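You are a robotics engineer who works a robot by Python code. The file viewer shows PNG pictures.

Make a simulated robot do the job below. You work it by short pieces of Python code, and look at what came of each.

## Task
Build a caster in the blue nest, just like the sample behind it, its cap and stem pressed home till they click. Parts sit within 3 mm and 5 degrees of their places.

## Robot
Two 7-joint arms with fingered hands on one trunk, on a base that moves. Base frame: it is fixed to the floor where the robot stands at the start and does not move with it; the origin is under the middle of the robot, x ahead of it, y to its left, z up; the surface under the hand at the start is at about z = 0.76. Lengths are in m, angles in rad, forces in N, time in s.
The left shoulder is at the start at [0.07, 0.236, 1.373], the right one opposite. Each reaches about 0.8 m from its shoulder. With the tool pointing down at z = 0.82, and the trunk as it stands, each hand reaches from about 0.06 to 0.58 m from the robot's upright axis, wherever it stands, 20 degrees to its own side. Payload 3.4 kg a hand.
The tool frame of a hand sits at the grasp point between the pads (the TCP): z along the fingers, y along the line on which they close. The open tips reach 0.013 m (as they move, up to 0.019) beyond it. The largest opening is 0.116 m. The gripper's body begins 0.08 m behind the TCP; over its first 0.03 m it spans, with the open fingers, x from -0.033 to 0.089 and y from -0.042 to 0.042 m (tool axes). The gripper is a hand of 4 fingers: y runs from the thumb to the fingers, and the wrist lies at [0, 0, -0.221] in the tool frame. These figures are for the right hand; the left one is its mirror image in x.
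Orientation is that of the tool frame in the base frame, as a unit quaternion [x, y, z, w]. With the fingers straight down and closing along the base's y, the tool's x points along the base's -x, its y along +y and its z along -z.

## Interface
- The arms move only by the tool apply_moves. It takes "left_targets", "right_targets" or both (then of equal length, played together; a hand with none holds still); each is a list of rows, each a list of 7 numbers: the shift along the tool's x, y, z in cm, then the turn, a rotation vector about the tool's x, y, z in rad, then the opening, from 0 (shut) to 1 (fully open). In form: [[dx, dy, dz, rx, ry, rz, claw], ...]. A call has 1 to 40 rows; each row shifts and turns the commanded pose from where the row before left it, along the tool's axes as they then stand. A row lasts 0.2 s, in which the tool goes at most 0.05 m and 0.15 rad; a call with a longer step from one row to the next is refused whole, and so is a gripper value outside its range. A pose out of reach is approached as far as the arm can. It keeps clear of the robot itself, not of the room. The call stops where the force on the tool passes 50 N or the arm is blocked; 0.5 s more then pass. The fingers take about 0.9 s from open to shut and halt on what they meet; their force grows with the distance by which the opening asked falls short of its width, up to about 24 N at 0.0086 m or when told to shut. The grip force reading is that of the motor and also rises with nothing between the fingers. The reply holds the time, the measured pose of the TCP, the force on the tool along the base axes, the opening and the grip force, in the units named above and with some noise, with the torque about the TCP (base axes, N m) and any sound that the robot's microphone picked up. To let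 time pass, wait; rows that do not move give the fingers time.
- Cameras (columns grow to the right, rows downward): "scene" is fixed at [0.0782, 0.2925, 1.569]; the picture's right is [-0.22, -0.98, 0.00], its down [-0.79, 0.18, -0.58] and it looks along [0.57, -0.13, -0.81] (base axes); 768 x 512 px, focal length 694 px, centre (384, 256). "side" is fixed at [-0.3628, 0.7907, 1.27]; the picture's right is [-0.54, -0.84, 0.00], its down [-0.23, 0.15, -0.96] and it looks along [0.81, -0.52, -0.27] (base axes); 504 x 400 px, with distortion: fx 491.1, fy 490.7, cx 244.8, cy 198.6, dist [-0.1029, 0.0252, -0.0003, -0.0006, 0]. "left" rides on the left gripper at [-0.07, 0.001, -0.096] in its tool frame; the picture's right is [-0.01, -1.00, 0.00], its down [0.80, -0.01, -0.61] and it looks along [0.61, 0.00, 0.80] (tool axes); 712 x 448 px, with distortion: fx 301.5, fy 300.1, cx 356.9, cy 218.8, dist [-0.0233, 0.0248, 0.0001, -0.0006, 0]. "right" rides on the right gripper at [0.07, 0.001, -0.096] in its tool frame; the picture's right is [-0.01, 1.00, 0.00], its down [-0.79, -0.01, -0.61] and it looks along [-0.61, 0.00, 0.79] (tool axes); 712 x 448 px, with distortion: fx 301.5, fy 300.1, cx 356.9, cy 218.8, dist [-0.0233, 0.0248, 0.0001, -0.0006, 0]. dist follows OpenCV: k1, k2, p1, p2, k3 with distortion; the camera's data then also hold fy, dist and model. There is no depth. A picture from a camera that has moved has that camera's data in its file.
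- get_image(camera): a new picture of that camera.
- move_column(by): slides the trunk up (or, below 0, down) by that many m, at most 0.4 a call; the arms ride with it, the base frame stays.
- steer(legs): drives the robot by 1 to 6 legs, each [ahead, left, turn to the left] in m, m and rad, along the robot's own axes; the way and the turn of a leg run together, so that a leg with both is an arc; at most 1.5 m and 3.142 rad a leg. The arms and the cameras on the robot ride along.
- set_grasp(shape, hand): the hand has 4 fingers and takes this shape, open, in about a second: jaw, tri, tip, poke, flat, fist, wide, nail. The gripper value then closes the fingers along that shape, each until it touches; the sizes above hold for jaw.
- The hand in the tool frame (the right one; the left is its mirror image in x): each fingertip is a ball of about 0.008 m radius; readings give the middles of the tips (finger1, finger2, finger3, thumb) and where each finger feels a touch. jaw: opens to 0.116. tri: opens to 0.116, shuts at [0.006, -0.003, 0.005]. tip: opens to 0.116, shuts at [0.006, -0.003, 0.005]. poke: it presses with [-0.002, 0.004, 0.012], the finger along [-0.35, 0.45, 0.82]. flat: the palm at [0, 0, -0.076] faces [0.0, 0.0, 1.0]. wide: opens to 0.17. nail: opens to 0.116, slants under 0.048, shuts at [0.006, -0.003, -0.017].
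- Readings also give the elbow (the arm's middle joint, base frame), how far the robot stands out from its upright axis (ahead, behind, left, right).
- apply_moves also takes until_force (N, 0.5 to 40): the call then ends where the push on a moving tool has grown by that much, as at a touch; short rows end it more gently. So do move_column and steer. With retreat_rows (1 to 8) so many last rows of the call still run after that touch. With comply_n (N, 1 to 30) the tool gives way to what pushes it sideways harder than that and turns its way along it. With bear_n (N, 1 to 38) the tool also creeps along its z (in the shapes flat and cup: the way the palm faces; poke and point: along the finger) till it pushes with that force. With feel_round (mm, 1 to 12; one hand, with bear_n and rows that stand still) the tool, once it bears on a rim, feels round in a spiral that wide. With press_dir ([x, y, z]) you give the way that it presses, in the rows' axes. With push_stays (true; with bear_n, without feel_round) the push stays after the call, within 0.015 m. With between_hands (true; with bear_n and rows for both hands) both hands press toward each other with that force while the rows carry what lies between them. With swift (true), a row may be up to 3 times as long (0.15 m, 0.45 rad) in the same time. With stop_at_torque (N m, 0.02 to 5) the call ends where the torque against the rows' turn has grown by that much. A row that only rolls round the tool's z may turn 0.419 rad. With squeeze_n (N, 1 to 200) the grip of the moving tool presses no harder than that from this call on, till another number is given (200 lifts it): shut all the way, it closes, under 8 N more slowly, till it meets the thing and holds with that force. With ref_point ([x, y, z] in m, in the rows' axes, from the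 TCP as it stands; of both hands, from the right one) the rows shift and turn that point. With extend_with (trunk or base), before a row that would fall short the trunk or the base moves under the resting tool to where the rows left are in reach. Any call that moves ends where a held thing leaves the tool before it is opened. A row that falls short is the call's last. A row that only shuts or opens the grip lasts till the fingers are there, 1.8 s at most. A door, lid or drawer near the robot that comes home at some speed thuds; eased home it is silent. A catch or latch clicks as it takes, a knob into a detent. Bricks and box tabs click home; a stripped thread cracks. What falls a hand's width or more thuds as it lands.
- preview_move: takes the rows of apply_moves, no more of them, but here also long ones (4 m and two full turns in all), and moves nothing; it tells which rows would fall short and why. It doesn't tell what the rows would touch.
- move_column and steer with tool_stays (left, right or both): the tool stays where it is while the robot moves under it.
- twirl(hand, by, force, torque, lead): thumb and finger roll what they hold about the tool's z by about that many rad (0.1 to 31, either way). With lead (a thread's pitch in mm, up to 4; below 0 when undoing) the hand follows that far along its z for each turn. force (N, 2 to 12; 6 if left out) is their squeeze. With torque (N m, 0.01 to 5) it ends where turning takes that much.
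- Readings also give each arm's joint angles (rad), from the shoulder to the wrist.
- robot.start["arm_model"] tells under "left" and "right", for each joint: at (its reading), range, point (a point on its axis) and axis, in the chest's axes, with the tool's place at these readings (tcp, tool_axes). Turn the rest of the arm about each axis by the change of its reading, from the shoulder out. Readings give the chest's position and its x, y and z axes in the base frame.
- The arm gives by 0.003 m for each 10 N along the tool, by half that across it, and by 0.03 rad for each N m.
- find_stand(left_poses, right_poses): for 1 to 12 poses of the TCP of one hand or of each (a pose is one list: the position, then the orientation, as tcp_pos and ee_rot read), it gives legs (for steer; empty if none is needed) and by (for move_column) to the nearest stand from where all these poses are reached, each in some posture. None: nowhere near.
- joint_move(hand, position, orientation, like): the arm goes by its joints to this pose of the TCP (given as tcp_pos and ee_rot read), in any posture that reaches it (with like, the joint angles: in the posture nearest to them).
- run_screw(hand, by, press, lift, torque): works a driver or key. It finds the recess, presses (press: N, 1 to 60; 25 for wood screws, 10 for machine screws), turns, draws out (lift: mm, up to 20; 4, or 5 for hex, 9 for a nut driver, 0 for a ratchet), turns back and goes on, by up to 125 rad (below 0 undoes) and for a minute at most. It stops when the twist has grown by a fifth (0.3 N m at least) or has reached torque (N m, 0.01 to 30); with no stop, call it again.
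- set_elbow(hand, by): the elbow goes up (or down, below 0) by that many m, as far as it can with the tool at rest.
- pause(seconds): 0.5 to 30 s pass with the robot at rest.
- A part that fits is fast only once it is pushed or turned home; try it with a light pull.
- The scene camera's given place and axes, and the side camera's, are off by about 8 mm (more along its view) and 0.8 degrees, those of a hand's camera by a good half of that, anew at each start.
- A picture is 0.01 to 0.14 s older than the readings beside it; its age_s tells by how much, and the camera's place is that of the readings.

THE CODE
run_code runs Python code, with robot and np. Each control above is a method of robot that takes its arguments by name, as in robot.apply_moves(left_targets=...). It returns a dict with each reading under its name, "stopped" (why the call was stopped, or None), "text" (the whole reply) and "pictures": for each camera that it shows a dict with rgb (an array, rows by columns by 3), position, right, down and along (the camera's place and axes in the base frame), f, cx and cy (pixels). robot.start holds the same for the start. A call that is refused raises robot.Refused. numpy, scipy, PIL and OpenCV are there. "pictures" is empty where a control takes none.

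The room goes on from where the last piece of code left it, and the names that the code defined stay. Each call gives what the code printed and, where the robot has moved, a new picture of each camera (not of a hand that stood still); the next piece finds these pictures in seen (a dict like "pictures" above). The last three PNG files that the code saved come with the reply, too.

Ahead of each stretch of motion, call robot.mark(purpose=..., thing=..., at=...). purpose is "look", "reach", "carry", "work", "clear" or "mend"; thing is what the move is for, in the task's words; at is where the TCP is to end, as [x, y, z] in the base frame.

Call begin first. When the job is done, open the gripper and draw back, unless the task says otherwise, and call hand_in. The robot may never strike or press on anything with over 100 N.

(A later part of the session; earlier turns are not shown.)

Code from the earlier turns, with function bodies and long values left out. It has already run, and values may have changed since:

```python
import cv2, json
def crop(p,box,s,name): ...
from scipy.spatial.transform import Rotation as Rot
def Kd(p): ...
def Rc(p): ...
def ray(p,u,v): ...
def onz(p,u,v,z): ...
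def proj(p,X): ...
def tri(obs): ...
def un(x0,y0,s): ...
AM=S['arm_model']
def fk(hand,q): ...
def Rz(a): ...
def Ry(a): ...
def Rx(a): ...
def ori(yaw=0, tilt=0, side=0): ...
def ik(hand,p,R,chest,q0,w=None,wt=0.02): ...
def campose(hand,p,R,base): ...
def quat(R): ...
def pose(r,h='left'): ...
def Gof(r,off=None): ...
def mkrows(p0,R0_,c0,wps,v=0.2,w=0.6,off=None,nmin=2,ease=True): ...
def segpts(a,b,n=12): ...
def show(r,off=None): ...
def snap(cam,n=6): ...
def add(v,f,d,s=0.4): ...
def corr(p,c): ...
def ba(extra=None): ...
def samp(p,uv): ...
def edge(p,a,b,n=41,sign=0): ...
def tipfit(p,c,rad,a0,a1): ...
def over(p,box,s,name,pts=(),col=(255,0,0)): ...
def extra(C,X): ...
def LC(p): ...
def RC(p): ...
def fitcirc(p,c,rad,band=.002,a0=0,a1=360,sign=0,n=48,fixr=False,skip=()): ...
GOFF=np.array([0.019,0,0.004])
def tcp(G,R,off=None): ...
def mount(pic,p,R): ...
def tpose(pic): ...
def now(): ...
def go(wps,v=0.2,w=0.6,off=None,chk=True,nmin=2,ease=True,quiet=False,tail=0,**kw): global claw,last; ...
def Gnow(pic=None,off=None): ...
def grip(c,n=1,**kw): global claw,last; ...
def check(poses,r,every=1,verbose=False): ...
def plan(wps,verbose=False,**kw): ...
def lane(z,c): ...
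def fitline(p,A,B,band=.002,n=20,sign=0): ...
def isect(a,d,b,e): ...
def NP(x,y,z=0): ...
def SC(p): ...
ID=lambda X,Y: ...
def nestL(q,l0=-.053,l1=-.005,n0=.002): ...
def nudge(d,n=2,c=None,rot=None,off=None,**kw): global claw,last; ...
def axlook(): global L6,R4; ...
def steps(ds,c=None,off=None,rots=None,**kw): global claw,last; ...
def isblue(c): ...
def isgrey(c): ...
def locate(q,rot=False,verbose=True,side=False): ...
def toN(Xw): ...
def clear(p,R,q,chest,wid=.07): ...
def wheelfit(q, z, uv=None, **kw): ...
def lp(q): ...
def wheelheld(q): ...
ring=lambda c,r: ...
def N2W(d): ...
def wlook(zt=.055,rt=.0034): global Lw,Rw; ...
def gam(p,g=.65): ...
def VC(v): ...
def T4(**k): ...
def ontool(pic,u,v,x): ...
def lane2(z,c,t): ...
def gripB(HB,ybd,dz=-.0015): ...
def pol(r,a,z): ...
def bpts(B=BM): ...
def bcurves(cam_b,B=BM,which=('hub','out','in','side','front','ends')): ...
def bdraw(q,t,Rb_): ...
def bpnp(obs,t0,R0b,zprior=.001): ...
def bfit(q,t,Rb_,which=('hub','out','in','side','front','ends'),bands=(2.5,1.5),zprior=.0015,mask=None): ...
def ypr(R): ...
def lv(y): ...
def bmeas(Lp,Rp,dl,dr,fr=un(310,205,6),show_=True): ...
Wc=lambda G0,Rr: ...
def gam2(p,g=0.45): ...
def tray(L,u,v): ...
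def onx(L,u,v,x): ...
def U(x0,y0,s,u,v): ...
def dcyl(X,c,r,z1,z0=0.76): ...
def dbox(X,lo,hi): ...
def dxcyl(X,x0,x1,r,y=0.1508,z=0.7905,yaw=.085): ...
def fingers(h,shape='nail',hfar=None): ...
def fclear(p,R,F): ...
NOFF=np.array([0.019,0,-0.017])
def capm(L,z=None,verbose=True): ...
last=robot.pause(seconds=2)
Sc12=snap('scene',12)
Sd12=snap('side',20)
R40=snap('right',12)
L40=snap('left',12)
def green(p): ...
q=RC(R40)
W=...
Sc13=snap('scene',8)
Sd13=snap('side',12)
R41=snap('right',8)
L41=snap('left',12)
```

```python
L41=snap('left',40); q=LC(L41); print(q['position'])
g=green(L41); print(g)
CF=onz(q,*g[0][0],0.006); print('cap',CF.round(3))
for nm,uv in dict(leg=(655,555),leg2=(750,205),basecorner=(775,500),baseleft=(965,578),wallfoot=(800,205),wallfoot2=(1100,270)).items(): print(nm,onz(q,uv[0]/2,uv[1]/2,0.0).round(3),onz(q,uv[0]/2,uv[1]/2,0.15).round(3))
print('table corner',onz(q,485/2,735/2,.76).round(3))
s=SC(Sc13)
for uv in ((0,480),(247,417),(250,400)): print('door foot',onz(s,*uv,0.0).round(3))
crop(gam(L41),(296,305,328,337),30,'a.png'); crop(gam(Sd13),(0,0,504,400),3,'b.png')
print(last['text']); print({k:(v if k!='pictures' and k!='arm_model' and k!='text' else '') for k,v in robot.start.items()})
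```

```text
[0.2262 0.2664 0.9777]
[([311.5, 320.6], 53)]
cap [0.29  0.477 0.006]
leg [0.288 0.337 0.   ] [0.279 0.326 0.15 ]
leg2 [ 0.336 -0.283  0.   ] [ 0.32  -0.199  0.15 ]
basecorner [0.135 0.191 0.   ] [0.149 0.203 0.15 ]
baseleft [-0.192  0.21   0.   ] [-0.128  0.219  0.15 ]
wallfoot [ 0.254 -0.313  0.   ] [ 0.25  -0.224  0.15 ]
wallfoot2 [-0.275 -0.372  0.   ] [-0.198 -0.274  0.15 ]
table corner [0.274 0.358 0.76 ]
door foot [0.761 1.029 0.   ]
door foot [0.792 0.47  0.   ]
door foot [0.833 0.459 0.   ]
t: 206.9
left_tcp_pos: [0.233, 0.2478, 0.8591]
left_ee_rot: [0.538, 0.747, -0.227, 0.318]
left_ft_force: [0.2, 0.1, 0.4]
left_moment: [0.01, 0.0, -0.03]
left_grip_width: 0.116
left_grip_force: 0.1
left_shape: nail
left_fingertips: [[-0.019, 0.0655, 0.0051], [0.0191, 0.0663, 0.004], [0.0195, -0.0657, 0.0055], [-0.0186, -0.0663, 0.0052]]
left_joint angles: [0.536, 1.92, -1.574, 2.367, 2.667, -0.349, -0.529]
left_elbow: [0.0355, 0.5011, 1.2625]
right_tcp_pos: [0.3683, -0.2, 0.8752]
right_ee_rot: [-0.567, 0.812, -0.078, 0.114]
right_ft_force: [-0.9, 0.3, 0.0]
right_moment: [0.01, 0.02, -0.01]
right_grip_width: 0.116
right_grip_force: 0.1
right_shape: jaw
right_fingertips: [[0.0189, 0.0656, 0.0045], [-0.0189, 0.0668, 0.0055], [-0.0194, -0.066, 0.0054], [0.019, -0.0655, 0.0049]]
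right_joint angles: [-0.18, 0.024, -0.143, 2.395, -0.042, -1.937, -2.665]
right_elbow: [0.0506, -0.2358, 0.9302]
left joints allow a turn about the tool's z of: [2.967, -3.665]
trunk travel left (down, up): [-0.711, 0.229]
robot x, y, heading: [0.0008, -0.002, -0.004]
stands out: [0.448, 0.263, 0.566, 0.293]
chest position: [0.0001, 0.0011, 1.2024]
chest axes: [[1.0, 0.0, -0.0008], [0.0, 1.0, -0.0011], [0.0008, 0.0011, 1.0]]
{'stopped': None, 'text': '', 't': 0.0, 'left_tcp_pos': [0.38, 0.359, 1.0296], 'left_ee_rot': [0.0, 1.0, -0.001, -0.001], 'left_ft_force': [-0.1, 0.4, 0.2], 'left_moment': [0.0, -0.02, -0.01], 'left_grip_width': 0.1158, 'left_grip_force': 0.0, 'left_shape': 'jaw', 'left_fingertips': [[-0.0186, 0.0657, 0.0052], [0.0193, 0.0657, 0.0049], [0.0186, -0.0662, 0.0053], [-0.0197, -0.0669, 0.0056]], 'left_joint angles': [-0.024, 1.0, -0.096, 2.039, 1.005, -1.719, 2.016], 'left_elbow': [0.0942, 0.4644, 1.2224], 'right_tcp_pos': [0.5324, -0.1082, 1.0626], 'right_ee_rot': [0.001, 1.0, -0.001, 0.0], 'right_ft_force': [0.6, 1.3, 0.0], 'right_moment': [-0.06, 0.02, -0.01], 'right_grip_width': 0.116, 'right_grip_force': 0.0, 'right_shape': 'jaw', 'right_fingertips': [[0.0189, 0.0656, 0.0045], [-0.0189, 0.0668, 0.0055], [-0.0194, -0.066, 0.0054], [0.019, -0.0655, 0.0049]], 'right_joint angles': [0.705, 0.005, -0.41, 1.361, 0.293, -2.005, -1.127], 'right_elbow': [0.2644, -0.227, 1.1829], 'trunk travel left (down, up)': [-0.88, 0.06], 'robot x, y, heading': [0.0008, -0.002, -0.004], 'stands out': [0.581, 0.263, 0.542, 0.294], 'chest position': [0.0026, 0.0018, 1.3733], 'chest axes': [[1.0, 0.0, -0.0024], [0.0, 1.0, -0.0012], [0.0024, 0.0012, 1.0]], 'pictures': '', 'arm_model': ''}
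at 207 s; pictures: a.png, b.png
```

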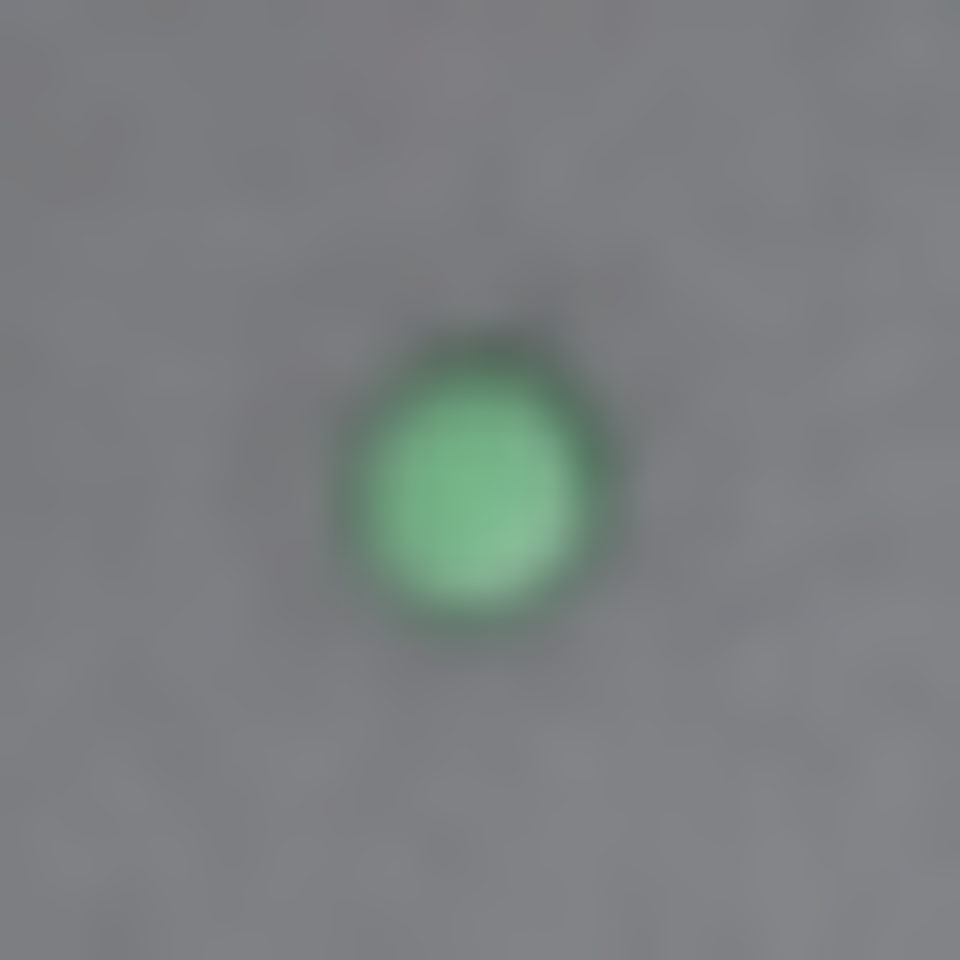

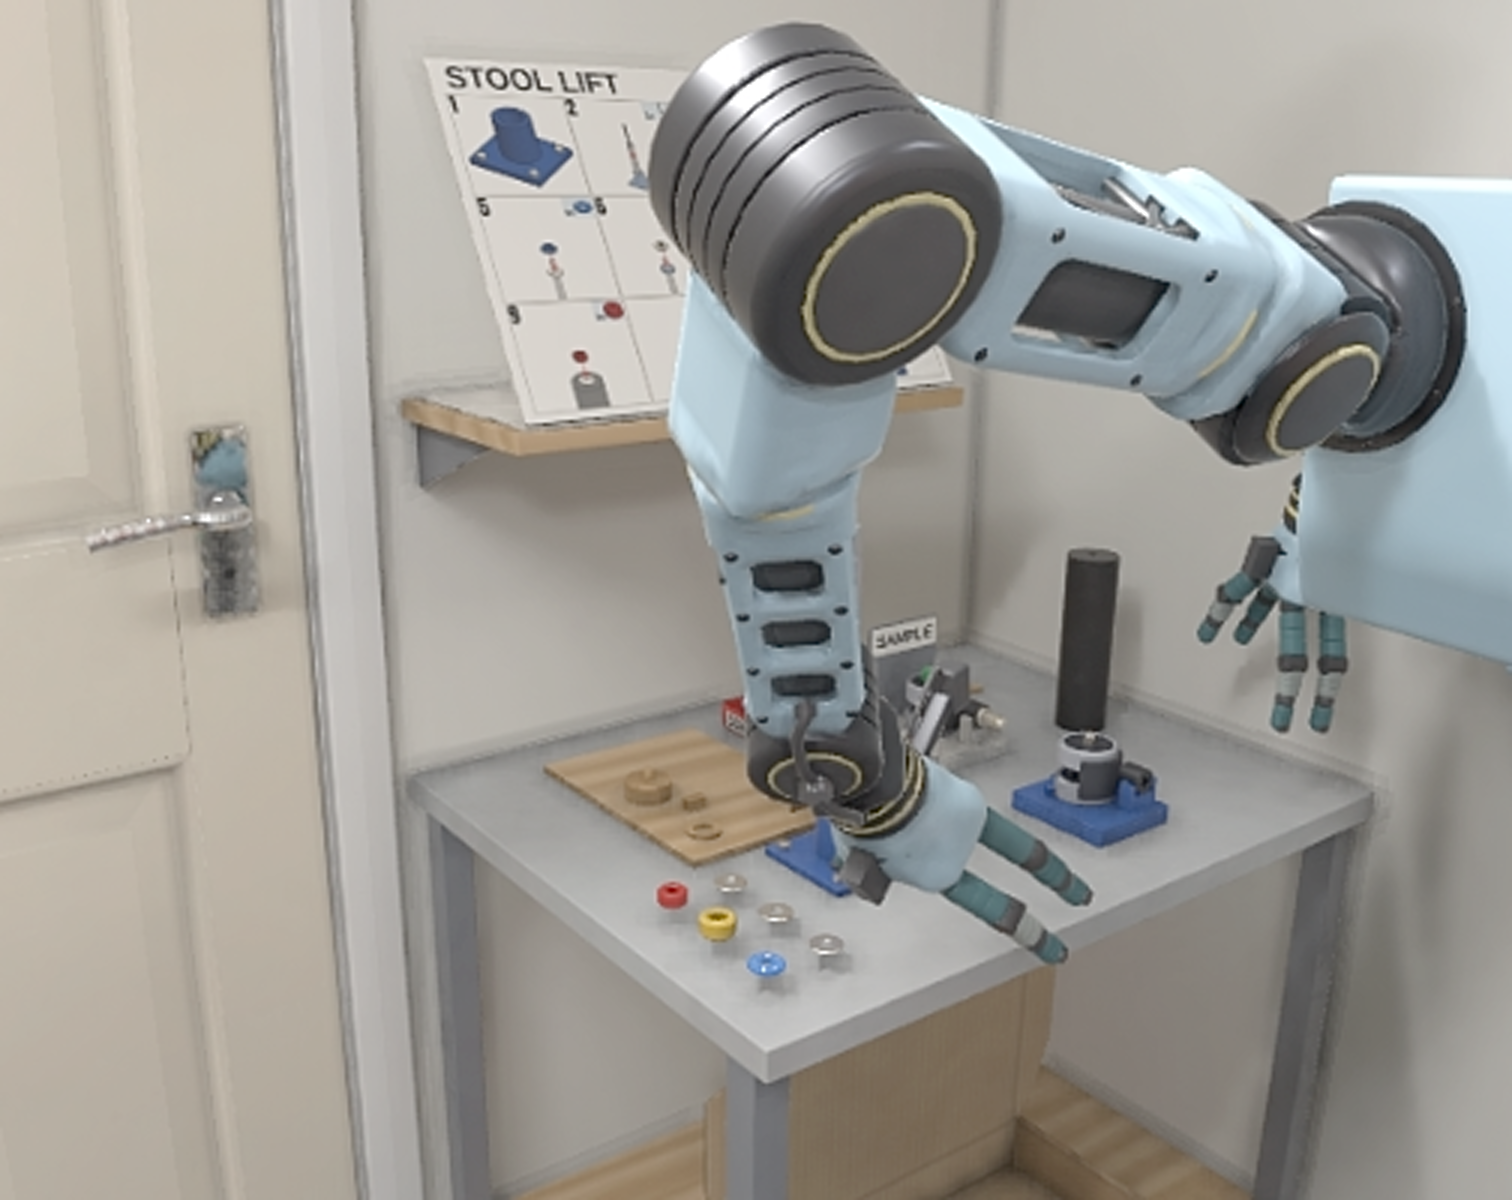

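```python
print('estop',tri([(LC(L41),816/2,436/2),(RC(R41),1165/2,247/2)]))
# the box on the back of the hand
pT,RT=tpose(L41)
sd=Sd13
for uv in ((866,878),(850,850),(880,903),(888,880)):
    o,d=ray(sd,uv[0]/3,uv[1]/3); o=RT.T@(np.array(o)-pT); d=RT.T@d; print('box',((o+d*(0-o[1])/d[1])*1000).round(0))
for uv in ((1058,950),(1083,893),(935,670)):
    o,d=ray(sd,uv[0]/3,uv[1]/3); o=RT.T@(np.array(o)-pT); d=RT.T@d; print('tip',((o+d*(0.066-o[1])/d[1])*1000).round(0),((o+d*(0-o[1])/d[1])*1000).round(0))
CF=np.array([0.290,0.477,0.008])
rng=np.array(AM['left']['range'])
for (bx,by,dz) in ((-0.25,0.15,-0.65),(-0.25,0.25,-0.65),(-0.25,0.25,-0.60),(-0.25,0.25,-0.70)):
  ch=np.array([bx,by,1.203+dz])
  for yaw in (-30,0,30):
    R=ori(yaw,65); p=CF-R@GOFF; best=None
    for q0 in ([0.3,0.6,-0.3,1.2,0.5,-0.5,1.5],[0.3,0.5,-0.5,1.2,2,-0.5,0],[0.2,0.5,0,1,0,0.6,1.5],[0.2,0.5,0,1,-1,0.6,2.5]):
        qq,e=ik('left',p,R,ch,q0,wt=0.005); el=fk('left',qq)[2][3]+ch
        print((bx,by,dz),yaw,qq.round(2),round(e,3),el.round(2))
```

```text
estop (array([0.1354, 0.1196, 0.2498]), [0.4, 0.4])
box [  39.    0. -118.]
box [  34.    0. -145.]
box [ 43.   0. -93.]
box [ 31.   0. -96.]
tip [-58.  66. 320.] [-22.  -0. 160.]
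tip [-111.   66.  323.] [-66.   0. 163.]
tip [-122.   66.  -34.] [ -76.    0. -143.]
(-0.25, 0.15, -0.65) -30 [ 0.25  0.21  0.42  0.7   1.52 -0.91 -0.38] 0.0 [-0.09  0.45  0.3 ]
(-0.25, 0.15, -0.65) -30 [ 0.22  0.44 -0.19  0.7   2.21 -0.71 -0.46] 0.0 [-0.1   0.5   0.32]
(-0.25, 0.15, -0.65) -30 [ 0.32  0.61 -0.73  0.7  -0.25  0.61  2.45] 0.0 [-0.09  0.53  0.34]
(-0.25, 0.15, -0.65) -30 [ 0.22  0.42 -0.13  0.7  -1.01  0.72  2.7 ] 0.0 [-0.1   0.49  0.31]
(-0.25, 0.15, -0.65) 0 [-0.01  0.33 -0.19  1.1   0.49  0.08  1.46] 0.0 [-0.16  0.47  0.29]
(-0.25, 0.15, -0.65) 0 [ 0.09  0.56 -0.61  1.1   1.54  0.28  0.79] 0.0 [-0.14  0.52  0.32]
(-0.25, 0.15, -0.65) 0 [-0.02  0.31 -0.15  1.1   0.2   0.07  1.72] 0.0 [-0.16  0.46  0.29]
(-0.25, 0.15, -0.65) 0 [-0.02  0.22 -0.01  1.1  -0.89  0.1   2.66] 0.0 [-0.16  0.44  0.29]
(-0.25, 0.15, -0.65) 30 [ 0.07 -0.23  0.35  1.13 -1.57 -0.26  3.  ] 0.114 [-0.14  0.33  0.29]
(-0.25, 0.15, -0.65) 30 [ 0.08  0.13 -0.24  1.05  1.83  0.61  0.22] 0.0 [-0.13  0.41  0.28]
(-0.25, 0.15, -0.65) 30 [ 0.21 -0.4   0.73  1.05  0.16  0.16  0.94] 0.0 [-0.11  0.3   0.3 ]
(-0.25, 0.15, -0.65) 30 [ 0.07 -0.23  0.35  1.13 -1.57 -0.26  3.  ] 0.114 [-0.14  0.33  0.29]
(-0.25, 0.25, -0.65) -30 [ 0.34  0.62 -1.02  0.98  0.34  0.33  2.01] 0.0 [-0.09  0.62  0.34]
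(-0.25, 0.25, -0.65) -30 [ 0.11  0.34 -0.27  0.98  2.09 -0.45 -0.34] 0.0 [-0.13  0.57  0.3 ]
(-0.25, 0.25, -0.65) -30 [ 0.27  0.58 -0.84  0.98  0.01  0.32  2.22] 0.0 [-0.1   0.62  0.33]
(-0.25, 0.25, -0.65) -30 [ 0.11  0.34 -0.27  0.98 -1.05  0.45  2.8 ] 0.0 [-0.13  0.57  0.3 ]
(-0.25, 0.25, -0.65) 0 [-0.05 -0.02  0.    1.16  0.29  0.02  1.26] 0.0 [-0.17  0.48  0.28]
(-0.25, 0.25, -0.65) 0 [ 0.01  0.24 -0.39  1.16  1.71  0.25  0.24] 0.0 [-0.15  0.54  0.29]
(-0.25, 0.25, -0.65) 0 [-0.05 -0.03  0.01  1.16  0.03  0.02  1.52] 0.0 [-0.17  0.48  0.28]
(-0.25, 0.25, -0.65) 0 [-0.05 -0.05  0.05  1.16 -0.99  0.03  2.5 ] 0.0 [-0.17  0.47  0.28]
(-0.25, 0.25, -0.65) 30 [ 0.05 -0.32  0.15  1.13 -1.57 -0.46  3.  ] 0.218 [-0.14  0.4   0.29]
(-0.25, 0.25, -0.65) 30 [ 0.13 -0.03 -0.37  0.95  1.75  0.79  0.26] 0.0 [-0.12  0.47  0.29]
(-0.25, 0.25, -0.65) 30 [ 0.13 -0.4   0.34  0.95  0.91  0.45  0.4 ] 0.0 [-0.12  0.39  0.3 ]
(-0.25, 0.25, -0.65) 30 [ 0.05 -0.32  0.15  1.13 -1.57 -0.46  3.  ] 0.218 [-0.14  0.4   0.29]
(-0.25, 0.25, -0.6) -30 [ 0.44  0.32 -0.96  0.38  0.09  0.62  2.13] 0.0 [-0.05  0.55  0.37]
(-0.25, 0.25, -0.6) -30 [ 0.36  0.19 -0.14  0.38  2.26 -0.68 -0.79] 0.0 [-0.06  0.53  0.36]
(-0.25, 0.25, -0.6) -30 [ 0.39  0.27 -0.61  0.38 -0.32  0.63  2.24] 0.0 [-0.06  0.54  0.37]
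(-0.25, 0.25, -0.6) -30 [ 0.36  0.17 -0.04  0.38 -0.99  0.69  2.37] 0.0 [-0.06  0.53  0.36]
(-0.25, 0.25, -0.6) 0 [ 0.12  0.06 -0.18  0.76  0.47  0.27  1.27] 0.0 [-0.12  0.5   0.34]
(-0.25, 0.25, -0.6) 0 [ 0.25  0.29 -0.84  0.76  1.46  0.47  0.89] 0.0 [-0.1   0.54  0.35]
(-0.25, 0.25, -0.6) 0 [ 0.12 -0.01 -0.02  0.76  0.08  0.25  1.5 ] 0.0 [-0.12  0.48  0.34]
(-0.25, 0.25, -0.6) 0 [ 0.15 -0.18  0.41  0.76 -0.87  0.32  2.04] 0.0 [-0.12  0.45  0.34]
(-0.25, 0.25, -0.6) 30 [ 0.12 -0.3   0.23  0.97 -1.57 -0.39  3.  ] 0.427 [-0.12  0.41  0.35]
(-0.25, 0.25, -0.6) 30 [ 0.47 -0.11 -0.69  0.22  1.7   0.83  0.82] 0.002 [-0.04  0.44  0.37]
(-0.25, 0.25, -0.6) 30 [ 0.46 -0.24  0.5   0.2   0.45  0.73  0.9 ] 0.002 [-0.04  0.43  0.37]
(-0.25, 0.25, -0.6) 30 [ 0.12 -0.3   0.23  0.97 -1.57 -0.39  3.  ] 0.427 [-0.12  0.41  0.35]
(-0.25, 0.25, -0.7) -30 [-0.02  0.22  0.02  1.28  1.46 -0.58  0.12] 0.0 [-0.16  0.54  0.24]
(-0.25, 0.25, -0.7) -30 [ 0.05  0.55 -0.43  1.28  2.01 -0.28  0.  ] 0.0 [-0.15  0.62  0.27]
(-0.25, 0.25, -0.7) -30 [ 0.25  0.76 -0.89  1.28  0.22  0.16  2.12] 0.0 [-0.11  0.66  0.3 ]
(-0.25, 0.25, -0.7) -30 [ 0.09  0.61 -0.55  1.28 -0.9   0.23  3.  ] 0.0 [-0.14  0.63  0.27]
(-0.25, 0.25, -0.7) 0 [-0.14 -0.06  0.04  1.44  0.12 -0.17  1.38] 0.0 [-0.19  0.47  0.23]
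(-0.25, 0.25, -0.7) 0 [-0.03  0.4  -0.49  1.43  2.26  0.39 -0.18] 0.0 [-0.17  0.58  0.25]
(-0.25, 0.25, -0.7) 0 [-0.14 -0.03  0.    1.44 -0.03 -0.17  1.57] 0.0 [-0.19  0.48  0.23]
(-0.25, 0.25, -0.7) 0 [-0.11  0.2  -0.24  1.44 -0.71 -0.25  2.52] 0.0 [-0.18  0.53  0.23]
(-0.25, 0.25, -0.7) 30 [-0.02 -0.33  0.07  1.28 -1.57 -0.53  3.  ] 0.024 [-0.16  0.4   0.24]
(-0.25, 0.25, -0.7) 30 [ 0.01 -0.07 -0.26  1.26  1.85  0.76 -0.05] 0.0 [-0.15  0.46  0.23]
(-0.25, 0.25, -0.7) 30 [-0.01 -0.4   0.17  1.26  1.42  0.46 -0.08] 0.0 [-0.16  0.38  0.25]
(-0.25, 0.25, -0.7) 30 [-0.02 -0.33  0.07  1.28 -1.57 -0.52  3.  ] 0.024 [-0.16  0.4   0.24]
at 207 s; pictures: none, as the robot has not moved
```

```python
Rf=ori(-33,64)
robot.mark(purpose='mend',thing='cap',at=tcp(CF,Rf))
last=robot.steer(legs=[[-0.215,0.245,0.0]]); show(last); print(last['robot x, y, heading'],last['stands out'],last['right_tcp_pos'],last['right_elbow'])
L42=snap('left',8); g=green(L42); print(g,[onz(LC(L42),*x[0],0.006).round(3) for x in g])
```

```text
t 208.9 stop None G [0.0085 0.4978 0.8442] rpy [-46.09   0.3  -71.57] F [-0.3, -0.2, 0.2] M [0.0, -0.02, 0.01] w 0.116 gf 0.0 elbow [-0.1822, 0.7424, 1.2583]
   tips [[-0.019, 0.0655, 0.0051], [0.0191, 0.0663, 0.004], [0.0195, -0.0657, 0.0055], [-0.0186, -0.0663, 0.0052]] q [0.531, 1.92, -1.569, 2.374, 2.662, -0.342, -0.522] chest [-0.2207, 0.2425, 1.2033]
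[-0.2178, 0.2399, 0.001] [0.446, 0.263, 0.569, 0.292] [0.1476, 0.0383, 0.8754] [-0.1711, 0.0, 0.9263]
[([274.0, 226.0], 45)] [array([0.292, 0.478, 0.006])]
at 209 s; pictures: scene, right, left, side
```

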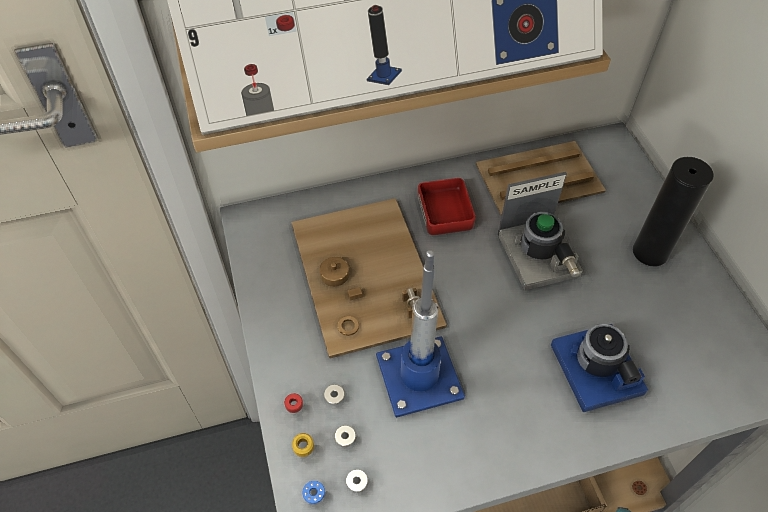

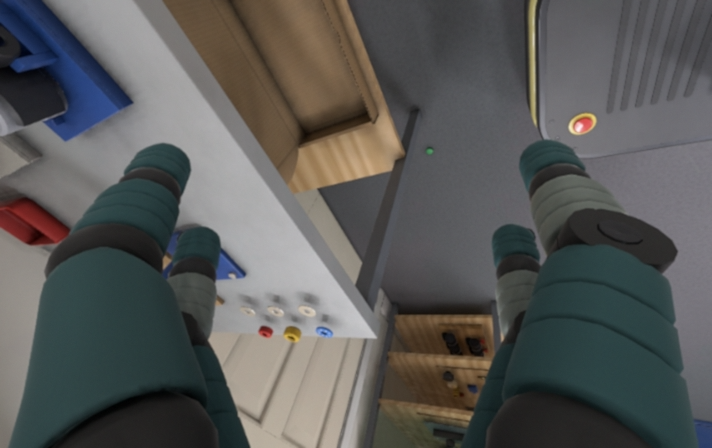

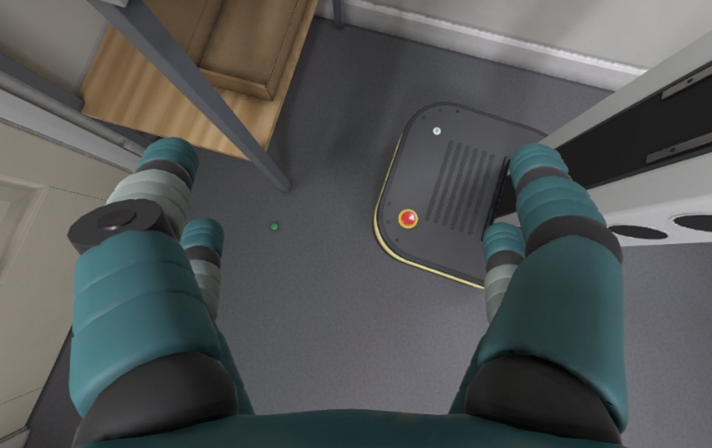

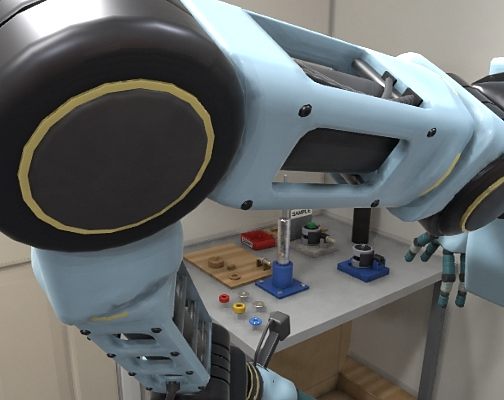

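```python
CF=np.array([0.291,0.478,0.008])
W=[((0.15,0.52,0.75),ori(-52,54),.6),((0.291,0.478,0.672),Rf,.32)]
plan(W,v=.22,verbose=True)
```

```text
11 rows
[0.015 0.498 0.84 ] post 0.481 [ 0.54  1.89 -1.57  2.34  2.68 -0.34 -0.52] [-0.184  0.746  1.253]
[0.033 0.505 0.827] post 0.473 [ 0.59  1.82 -1.6   2.26  2.75 -0.34 -0.55] [-0.177  0.749  1.237]
[0.064 0.512 0.806] post 0.449 [ 0.73  1.71 -1.73  2.13  2.86 -0.33 -0.61] [-0.165  0.752  1.209]
[0.097 0.518 0.783] post 0.434 [ 1.6   1.64 -2.57  2.02  2.86 -0.32 -0.56] [-0.156  0.751  1.18 ]
[0.131 0.52  0.762] post 0.419 [-0.36  1.4  -0.56  1.87  2.86 -0.33 -0.55] [-0.153  0.744  1.138]
[0.165 0.519 0.741] post 0.403 [-0.18  1.25 -0.68  1.73  2.77 -0.33 -0.47] [-0.15   0.731  1.099]
[0.199 0.514 0.721] post 0.373 [-0.07  1.11 -0.73  1.6   2.73 -0.32 -0.45] [-0.142  0.713  1.063]
[0.234 0.504 0.702] post 0.341 [ 0.01  0.95 -0.73  1.45  2.72 -0.3  -0.47] [-0.131  0.688  1.029]
[0.265 0.491 0.685] post 0.310 [ 0.06  0.79 -0.7   1.3   2.72 -0.3  -0.52] [-0.118  0.658  1.   ]
[0.285 0.481 0.675] post 0.290 [ 0.1   0.68 -0.67  1.2   2.71 -0.31 -0.57] [-0.109  0.635  0.983]
[0.291 0.478 0.672] post 0.284 [ 0.11  0.64 -0.66  1.16  2.71 -0.31 -0.59] [-0.106  0.627  0.978]
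min clearance post 0.284 shelf 0.424 ikerr 0.0440 maxq4 2.34 end q [ 0.11  0.64 -0.66  1.16  2.71 -0.31 -0.59] elbow [-0.106  0.627  0.978]
left hand would fall short: row 5, 6, 7, 8, 9, 10, 11 (row 5: joint 3, 5 at its end (1 is at the shoulder); short by 0.042 m and 0.087 rad; another posture of the arm reaches the last pose; with extend_with the robot looks for a place from which the rows are in reach)
left fingertips at the last pose, as now bent (base frame): [[0.344, 0.524, 0.705], [0.33, 0.533, 0.67], [0.257, 0.422, 0.67], [0.272, 0.413, 0.704]]
at 209 s; pictures: scene, side
```

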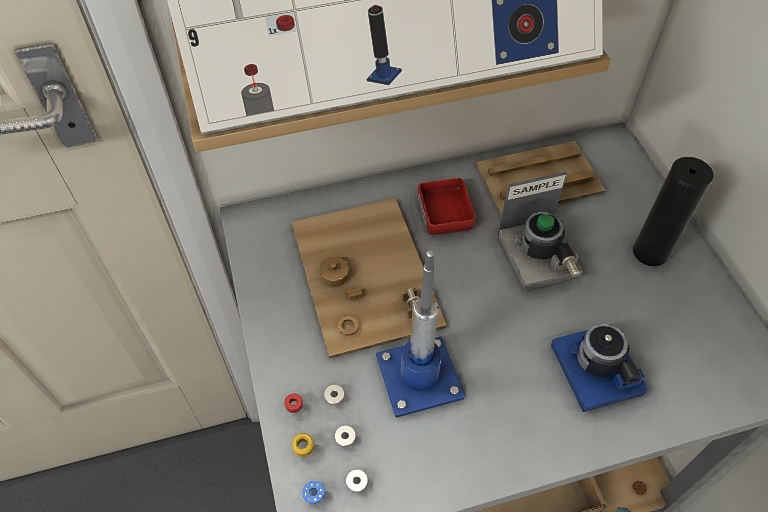

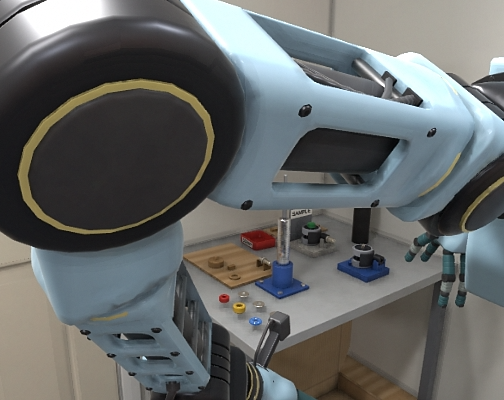

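```python
Rf=ori(-36,64)
chH=np.array(last['chest position']); chL=chH+[0,0,-0.61]
q0=np.array(last['left_joint angles'])
def dtable(X):
    return np.minimum.reduce([dbox(X,(.272,-.31,.725),(.85,.37,.76)),dbox(X,(.28,.30,0),(.33,.35,.76)),dbox(X,(.29,-.31,.1),(.85,.35,.22))])
def dbase(X,b):
    d=np.abs(X[:,:2]-b)-np.array([.15,.15]); dh=np.maximum(np.linalg.norm(np.maximum(d,0),axis=1)-.105,0); return np.hypot(dh,np.maximum(X[:,2]-.245,0))
def armballs(q,ch,hand='left'):
    p,R,pts,_=fk(hand,q); p=p+ch; pts=pts+ch; el=pts[3]; wr=p+R@[0,0,-.221]; sx=1 if hand=='left' else -1
    B=[(el,.06)]+[(x,.047) for x in segpts(el,wr)]+[(x,.05) for x in segpts(pts[1],el)]+[(pts[5],.06)]+[(x,.043) for x in segpts(wr,p+R@[0,0,-.1],6)]+[(p+R@[-.07*sx,0,-.1],.025)]+[(p+R@[x,y,0],.012) for x in(-.019,.019) for y in(-.066,.066)]
    return np.array([b[0] for b in B]),np.array([b[1] for b in B])
bxy=np.array(last['robot x, y, heading'][:2])
for q3 in (0.2,0,-0.2,-0.4):
    pF=CF-Rf@GOFF; qf,e=ik('left',pF,Rf,chL,[.2,.3,q3,.8,2,-.6,-.3],w=[1,1,30,1,1,1,1],wt=.005); X,r=armballs(qf,chL)
    pH=CF+[0,0,.66]-Rf@GOFF; qh,e2=ik('left',pH,Rf,chH,qf,w=[1,1,30,1,1,1,1],wt=.005)
    dm=min((dtable(armballs(q0+(qh-q0)*s,chH)[0])-r).min() for s in np.linspace(0,1,20))
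    print(q3,'floor',qf.round(2),round(e,4),'base %.3f table %.3f'%((dbase(X,bxy)-r).min(),(dtable(X)-r).min()),'hover',qh.round(2),'path table %.3f'%dm)
X,r=armballs(np.array(last['right_joint angles']),chL,'right'); print('right',(dbase(X,bxy)-r).min().round(3),(dtable(X)-r).min().round(3))
```

```text
0.2 floor [ 0.19  0.14  0.2   0.68  1.68 -0.81 -0.51] 0.0 base 0.016 table 0.057 hover [ 0.01  0.13  0.2   1.1   1.48 -0.8  -0.16] path table 0.040
0 floor [ 0.18  0.22 -0.    0.68  1.9  -0.74 -0.53] 0.0 base 0.025 table 0.057 hover [ 0.    0.27 -0.    1.1   1.69 -0.68 -0.17] path table 0.037
-0.2 floor [ 0.19  0.29 -0.2   0.68  2.14 -0.68 -0.58] 0.0 base 0.035 table 0.057 hover [ 0.01  0.39 -0.2   1.1   1.93 -0.57 -0.21] path table 0.031
-0.4 floor [ 0.21  0.36 -0.4   0.68  2.39 -0.63 -0.64] 0.0 base 0.046 table 0.057 hover [ 0.05  0.51 -0.4   1.1   2.21 -0.47 -0.32] path table 0.034
right 0.014 0.091
at 209 s; pictures: none, as the robot has not moved
```

```python
last=robot.move_column(by=-0.40); show(last)
if not last['stopped']:
    ch=np.array(last['chest position']); pH=CF+[0,0,.265]-Rf@GOFF
    qh,e=ik('left',pH,Rf,ch,[0.01,0.35,-0.15,1.1,1.88,-0.6,-0.2],w=[1,1,30,1,1,1,1],wt=.005); print(qh.round(2),e)
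    last=robot.joint_move(hand='left',position=pH.tolist(),orientation=Rot.from_matrix(Rf).as_quat().tolist(),like=qh.tolist()); show(last)
    print(last['right_tcp_pos'],last['right_elbow'])
    L43=snap('left',8); g=green(L43); print(g,[onz(LC(L43),*x[0],0.007).round(4) for x in g])
```

```text
t 214.5 stop None G [0.0094 0.4954 0.4439] rpy [-45.98   0.09 -71.66] F [0.2, 0.0, -0.1] M [0.03, -0.03, 0.0] w 0.116 gf 0.1 elbow [-0.1841, 0.7425, 0.8629]
   tips [[-0.019, 0.0655, 0.0051], [0.0191, 0.0663, 0.004], [0.0195, -0.0657, 0.0055], [-0.0186, -0.0663, 0.0052]] q [0.536, 1.92, -1.576, 2.368, 2.667, -0.349, -0.529] chest [-0.2178, 0.24, 0.8042]
[-0.01  0.38 -0.15  1.13  1.86 -0.59 -0.17] 2.8307620833966294e-06
t 217.8 stop None G [0.2911 0.4785 0.2728] rpy [-63.93   0.12 -36.03] F [0.1, 0.7, 0.1] M [0.0, 0.0, 0.0] w 0.116 gf 0.1 elbow [-0.1277, 0.5729, 0.5442]
   tips [[-0.019, 0.0655, 0.0051], [0.0191, 0.0663, 0.004], [0.0195, -0.0657, 0.0055], [-0.0186, -0.0663, 0.0052]] q [-0.028, 0.38, -0.141, 1.166, 1.84, -0.586, -0.152] chest [-0.2173, 0.239, 0.8042]
[0.1477, 0.0395, 0.4752] [-0.1719, 0.001, 0.5281]
[([350.8, 322.3], 306)] [array([0.2905, 0.48  , 0.007 ])]
at 218 s; pictures: scene, right, left, side
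```

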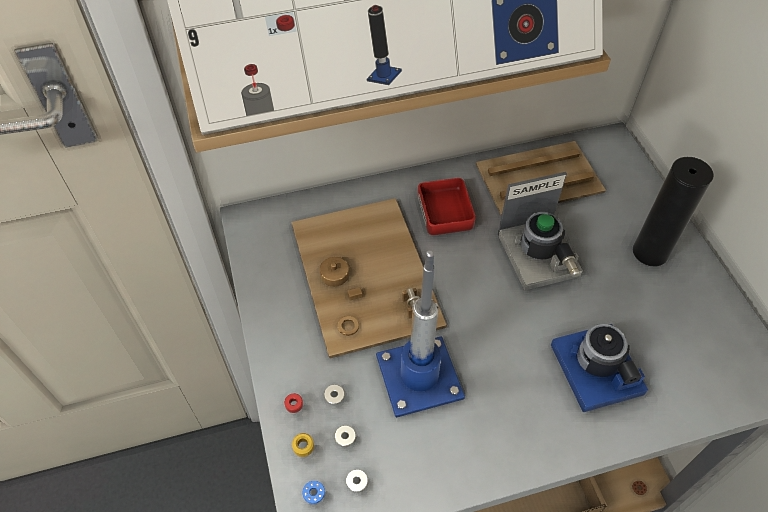

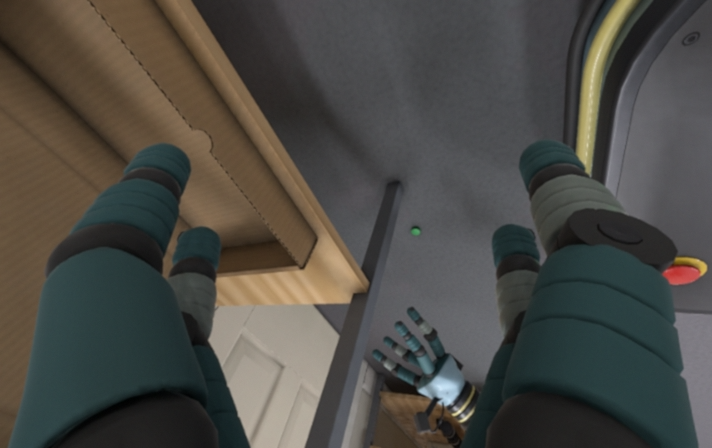

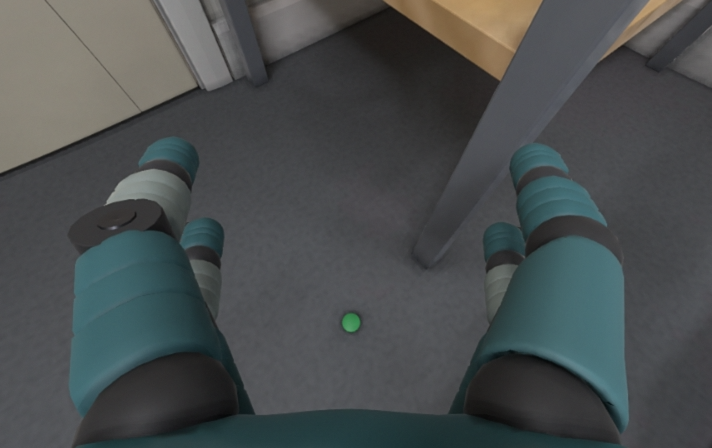

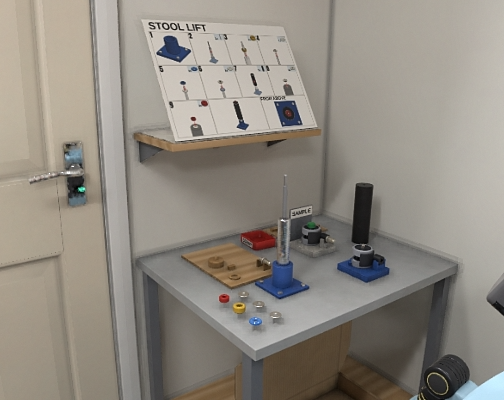

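```python
last=robot.move_column(by=-0.205); show(last); print(last['right_elbow'])
if not last['stopped']:
    last=robot.set_grasp(shape='jaw',hand='left'); claw=1.0
    L44=snap('left',8); g=green(L44); cf=onz(LC(L44),*g[0][0],0.006); print(g,cf.round(4))
    W=[((cf[0],cf[1],0.028),Rf,.30)]
    plan(W,v=.08)
    crop(gam(L44),(300,240,420,340),10,'a.png')
```

```text
t 220.9 stop None G [0.2918 0.4781 0.0685] rpy [-63.93   0.12 -36.03] F [-0.2, 0.0, -0.3] M [0.0, -0.04, -0.03] w 0.116 gf 0.1 elbow [-0.1265, 0.5667, 0.3395]
   tips [[-0.019, 0.0655, 0.0051], [0.0191, 0.0663, 0.004], [0.0195, -0.0657, 0.0055], [-0.0186, -0.0663, 0.0052]] q [-0.023, 0.356, -0.113, 1.147, 1.815, -0.607, -0.162] chest [-0.2178, 0.2398, 0.6005]
[-0.1719, -0.0016, 0.3289]
[([350.2, 279.1], 1104)] [0.2904 0.4799 0.006 ]
6 rows
min clearance post 0.284 shelf 0.924 ikerr 0.0000 maxq4 1.12 end q [ 0.11  0.26 -0.04  0.83  1.9  -0.71 -0.43] elbow [-0.094  0.544  0.341]
every row is in reach
left fingertips at the last pose, as now bent (base frame): [[0.343, 0.524, 0.061], [0.33, 0.534, 0.027], [0.252, 0.427, 0.027], [0.266, 0.417, 0.061]]
at 222 s; pictures: scene, right, left, side, a.png
```

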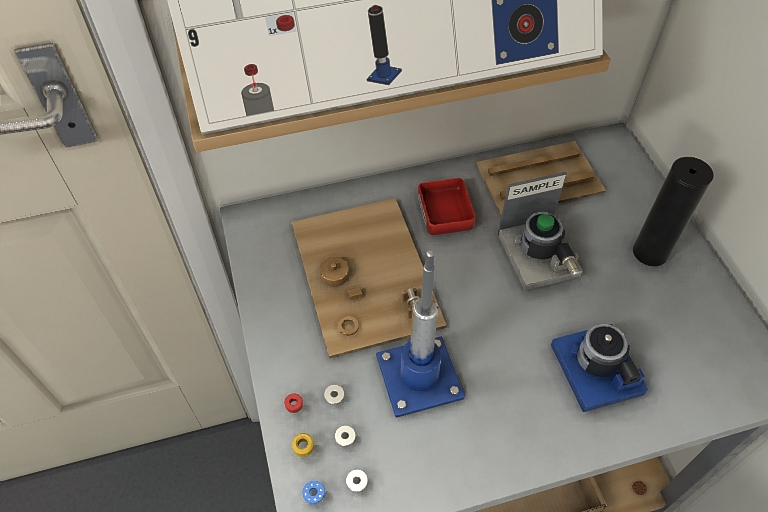

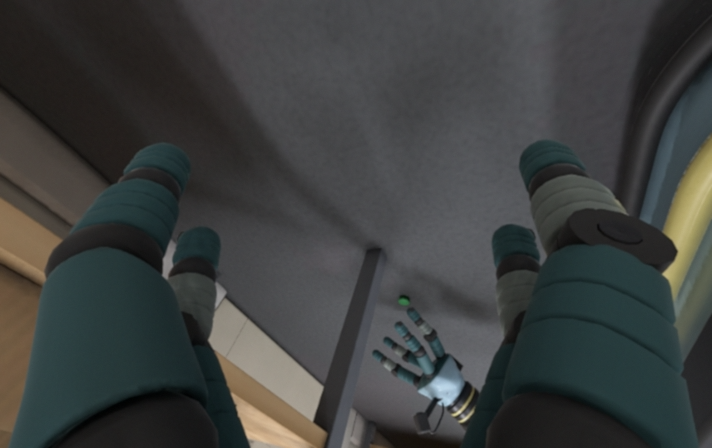

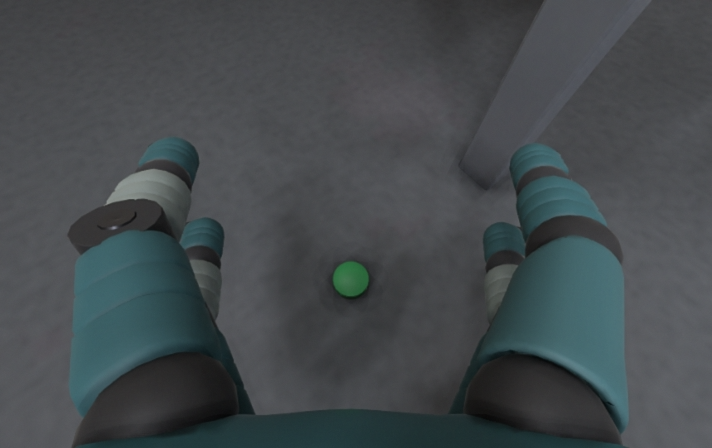

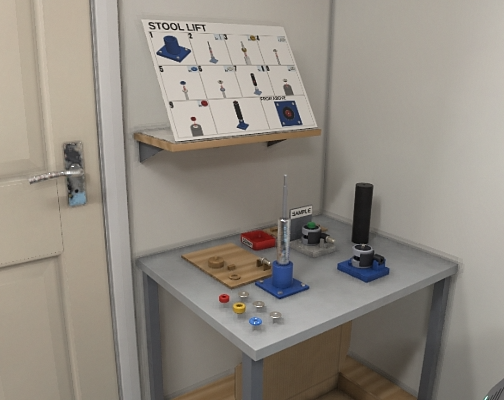

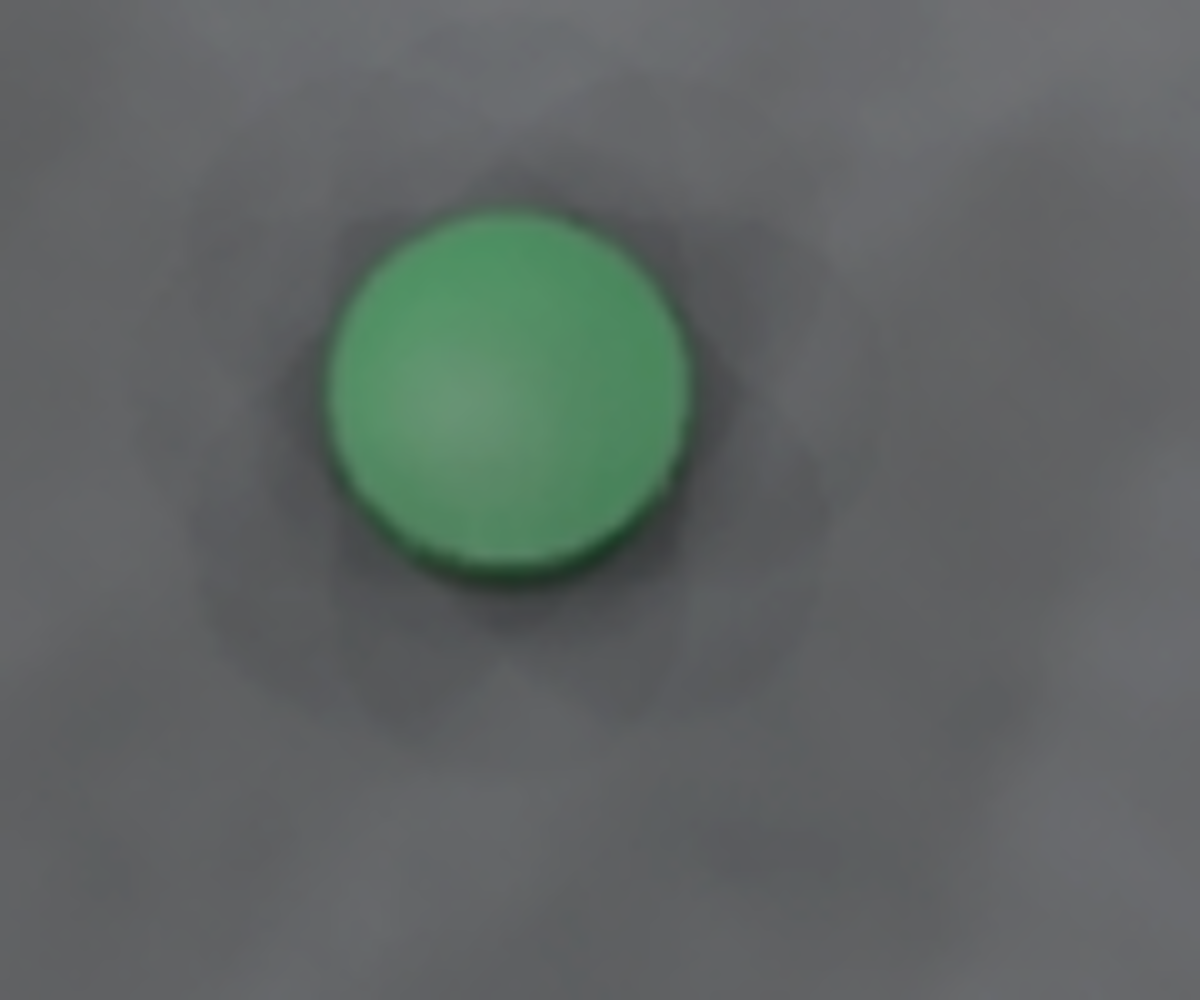

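```python
Rf=ori(-36,66)
go([((cf[0],cf[1],0.024),Rf,.28)],v=.08)
L45=snap('left',12); R45=snap('right',30)
q=LC(L45); G=Gnow(L45)
for z in (.008,.009,.010):
    c,r_,res,pts=fitcirc(q,(cf[0],cf[1],z),0.011,band=.002,a0=-36-100,a1=-36+100); print(z,c.round(4),round(r_*1000,2),round(res,2),((c-G)*1000).round(1))
over(gam(L45),(276,170,436,310),7,'a.png',pts); crop(gam2(R45,.6),(370,270,500,420),8,'b.png')
```

```text
min clearance post 0.284 shelf 0.925 ikerr 0.0000 maxq4 1.12 end q [ 0.14  0.24  0.    0.73  1.95 -0.76 -0.54] elbow [-0.084  0.539  0.342]
t 223.6 stop None G [0.2901 0.4803 0.0238] rpy [-66.07  -0.09 -36.2 ] F [0.5, -0.7, 0.4] M [0.03, -0.02, 0.0] w 0.0351 gf 0.7 elbow [-0.0907, 0.5397, 0.3401]
   tips [[-0.0193, 0.0263, 0.0047], [0.0182, 0.0265, 0.0059], [0.019, -0.0278, 0.005], [-0.0185, -0.025, 0.0042]] q [0.119, 0.243, 0.002, 0.777, 1.936, -0.759, -0.515] chest [-0.2174, 0.2387, 0.5991]
   >> left joints allow a turn about the tool's z of: [2.443, -3.665]
0.008 [0.2893 0.4795 0.008 ] 11.06 0.03 [  0.7   0.5 -16.1]
0.009 [0.289  0.4798 0.009 ] 10.97 0.03 [  0.3   0.7 -15.1]
0.01 [0.2886 0.48   0.01  ] 10.89 0.03 [ -0.    0.9 -14.1]
at 224 s; pictures: scene, left, side, a.png, b.png
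```

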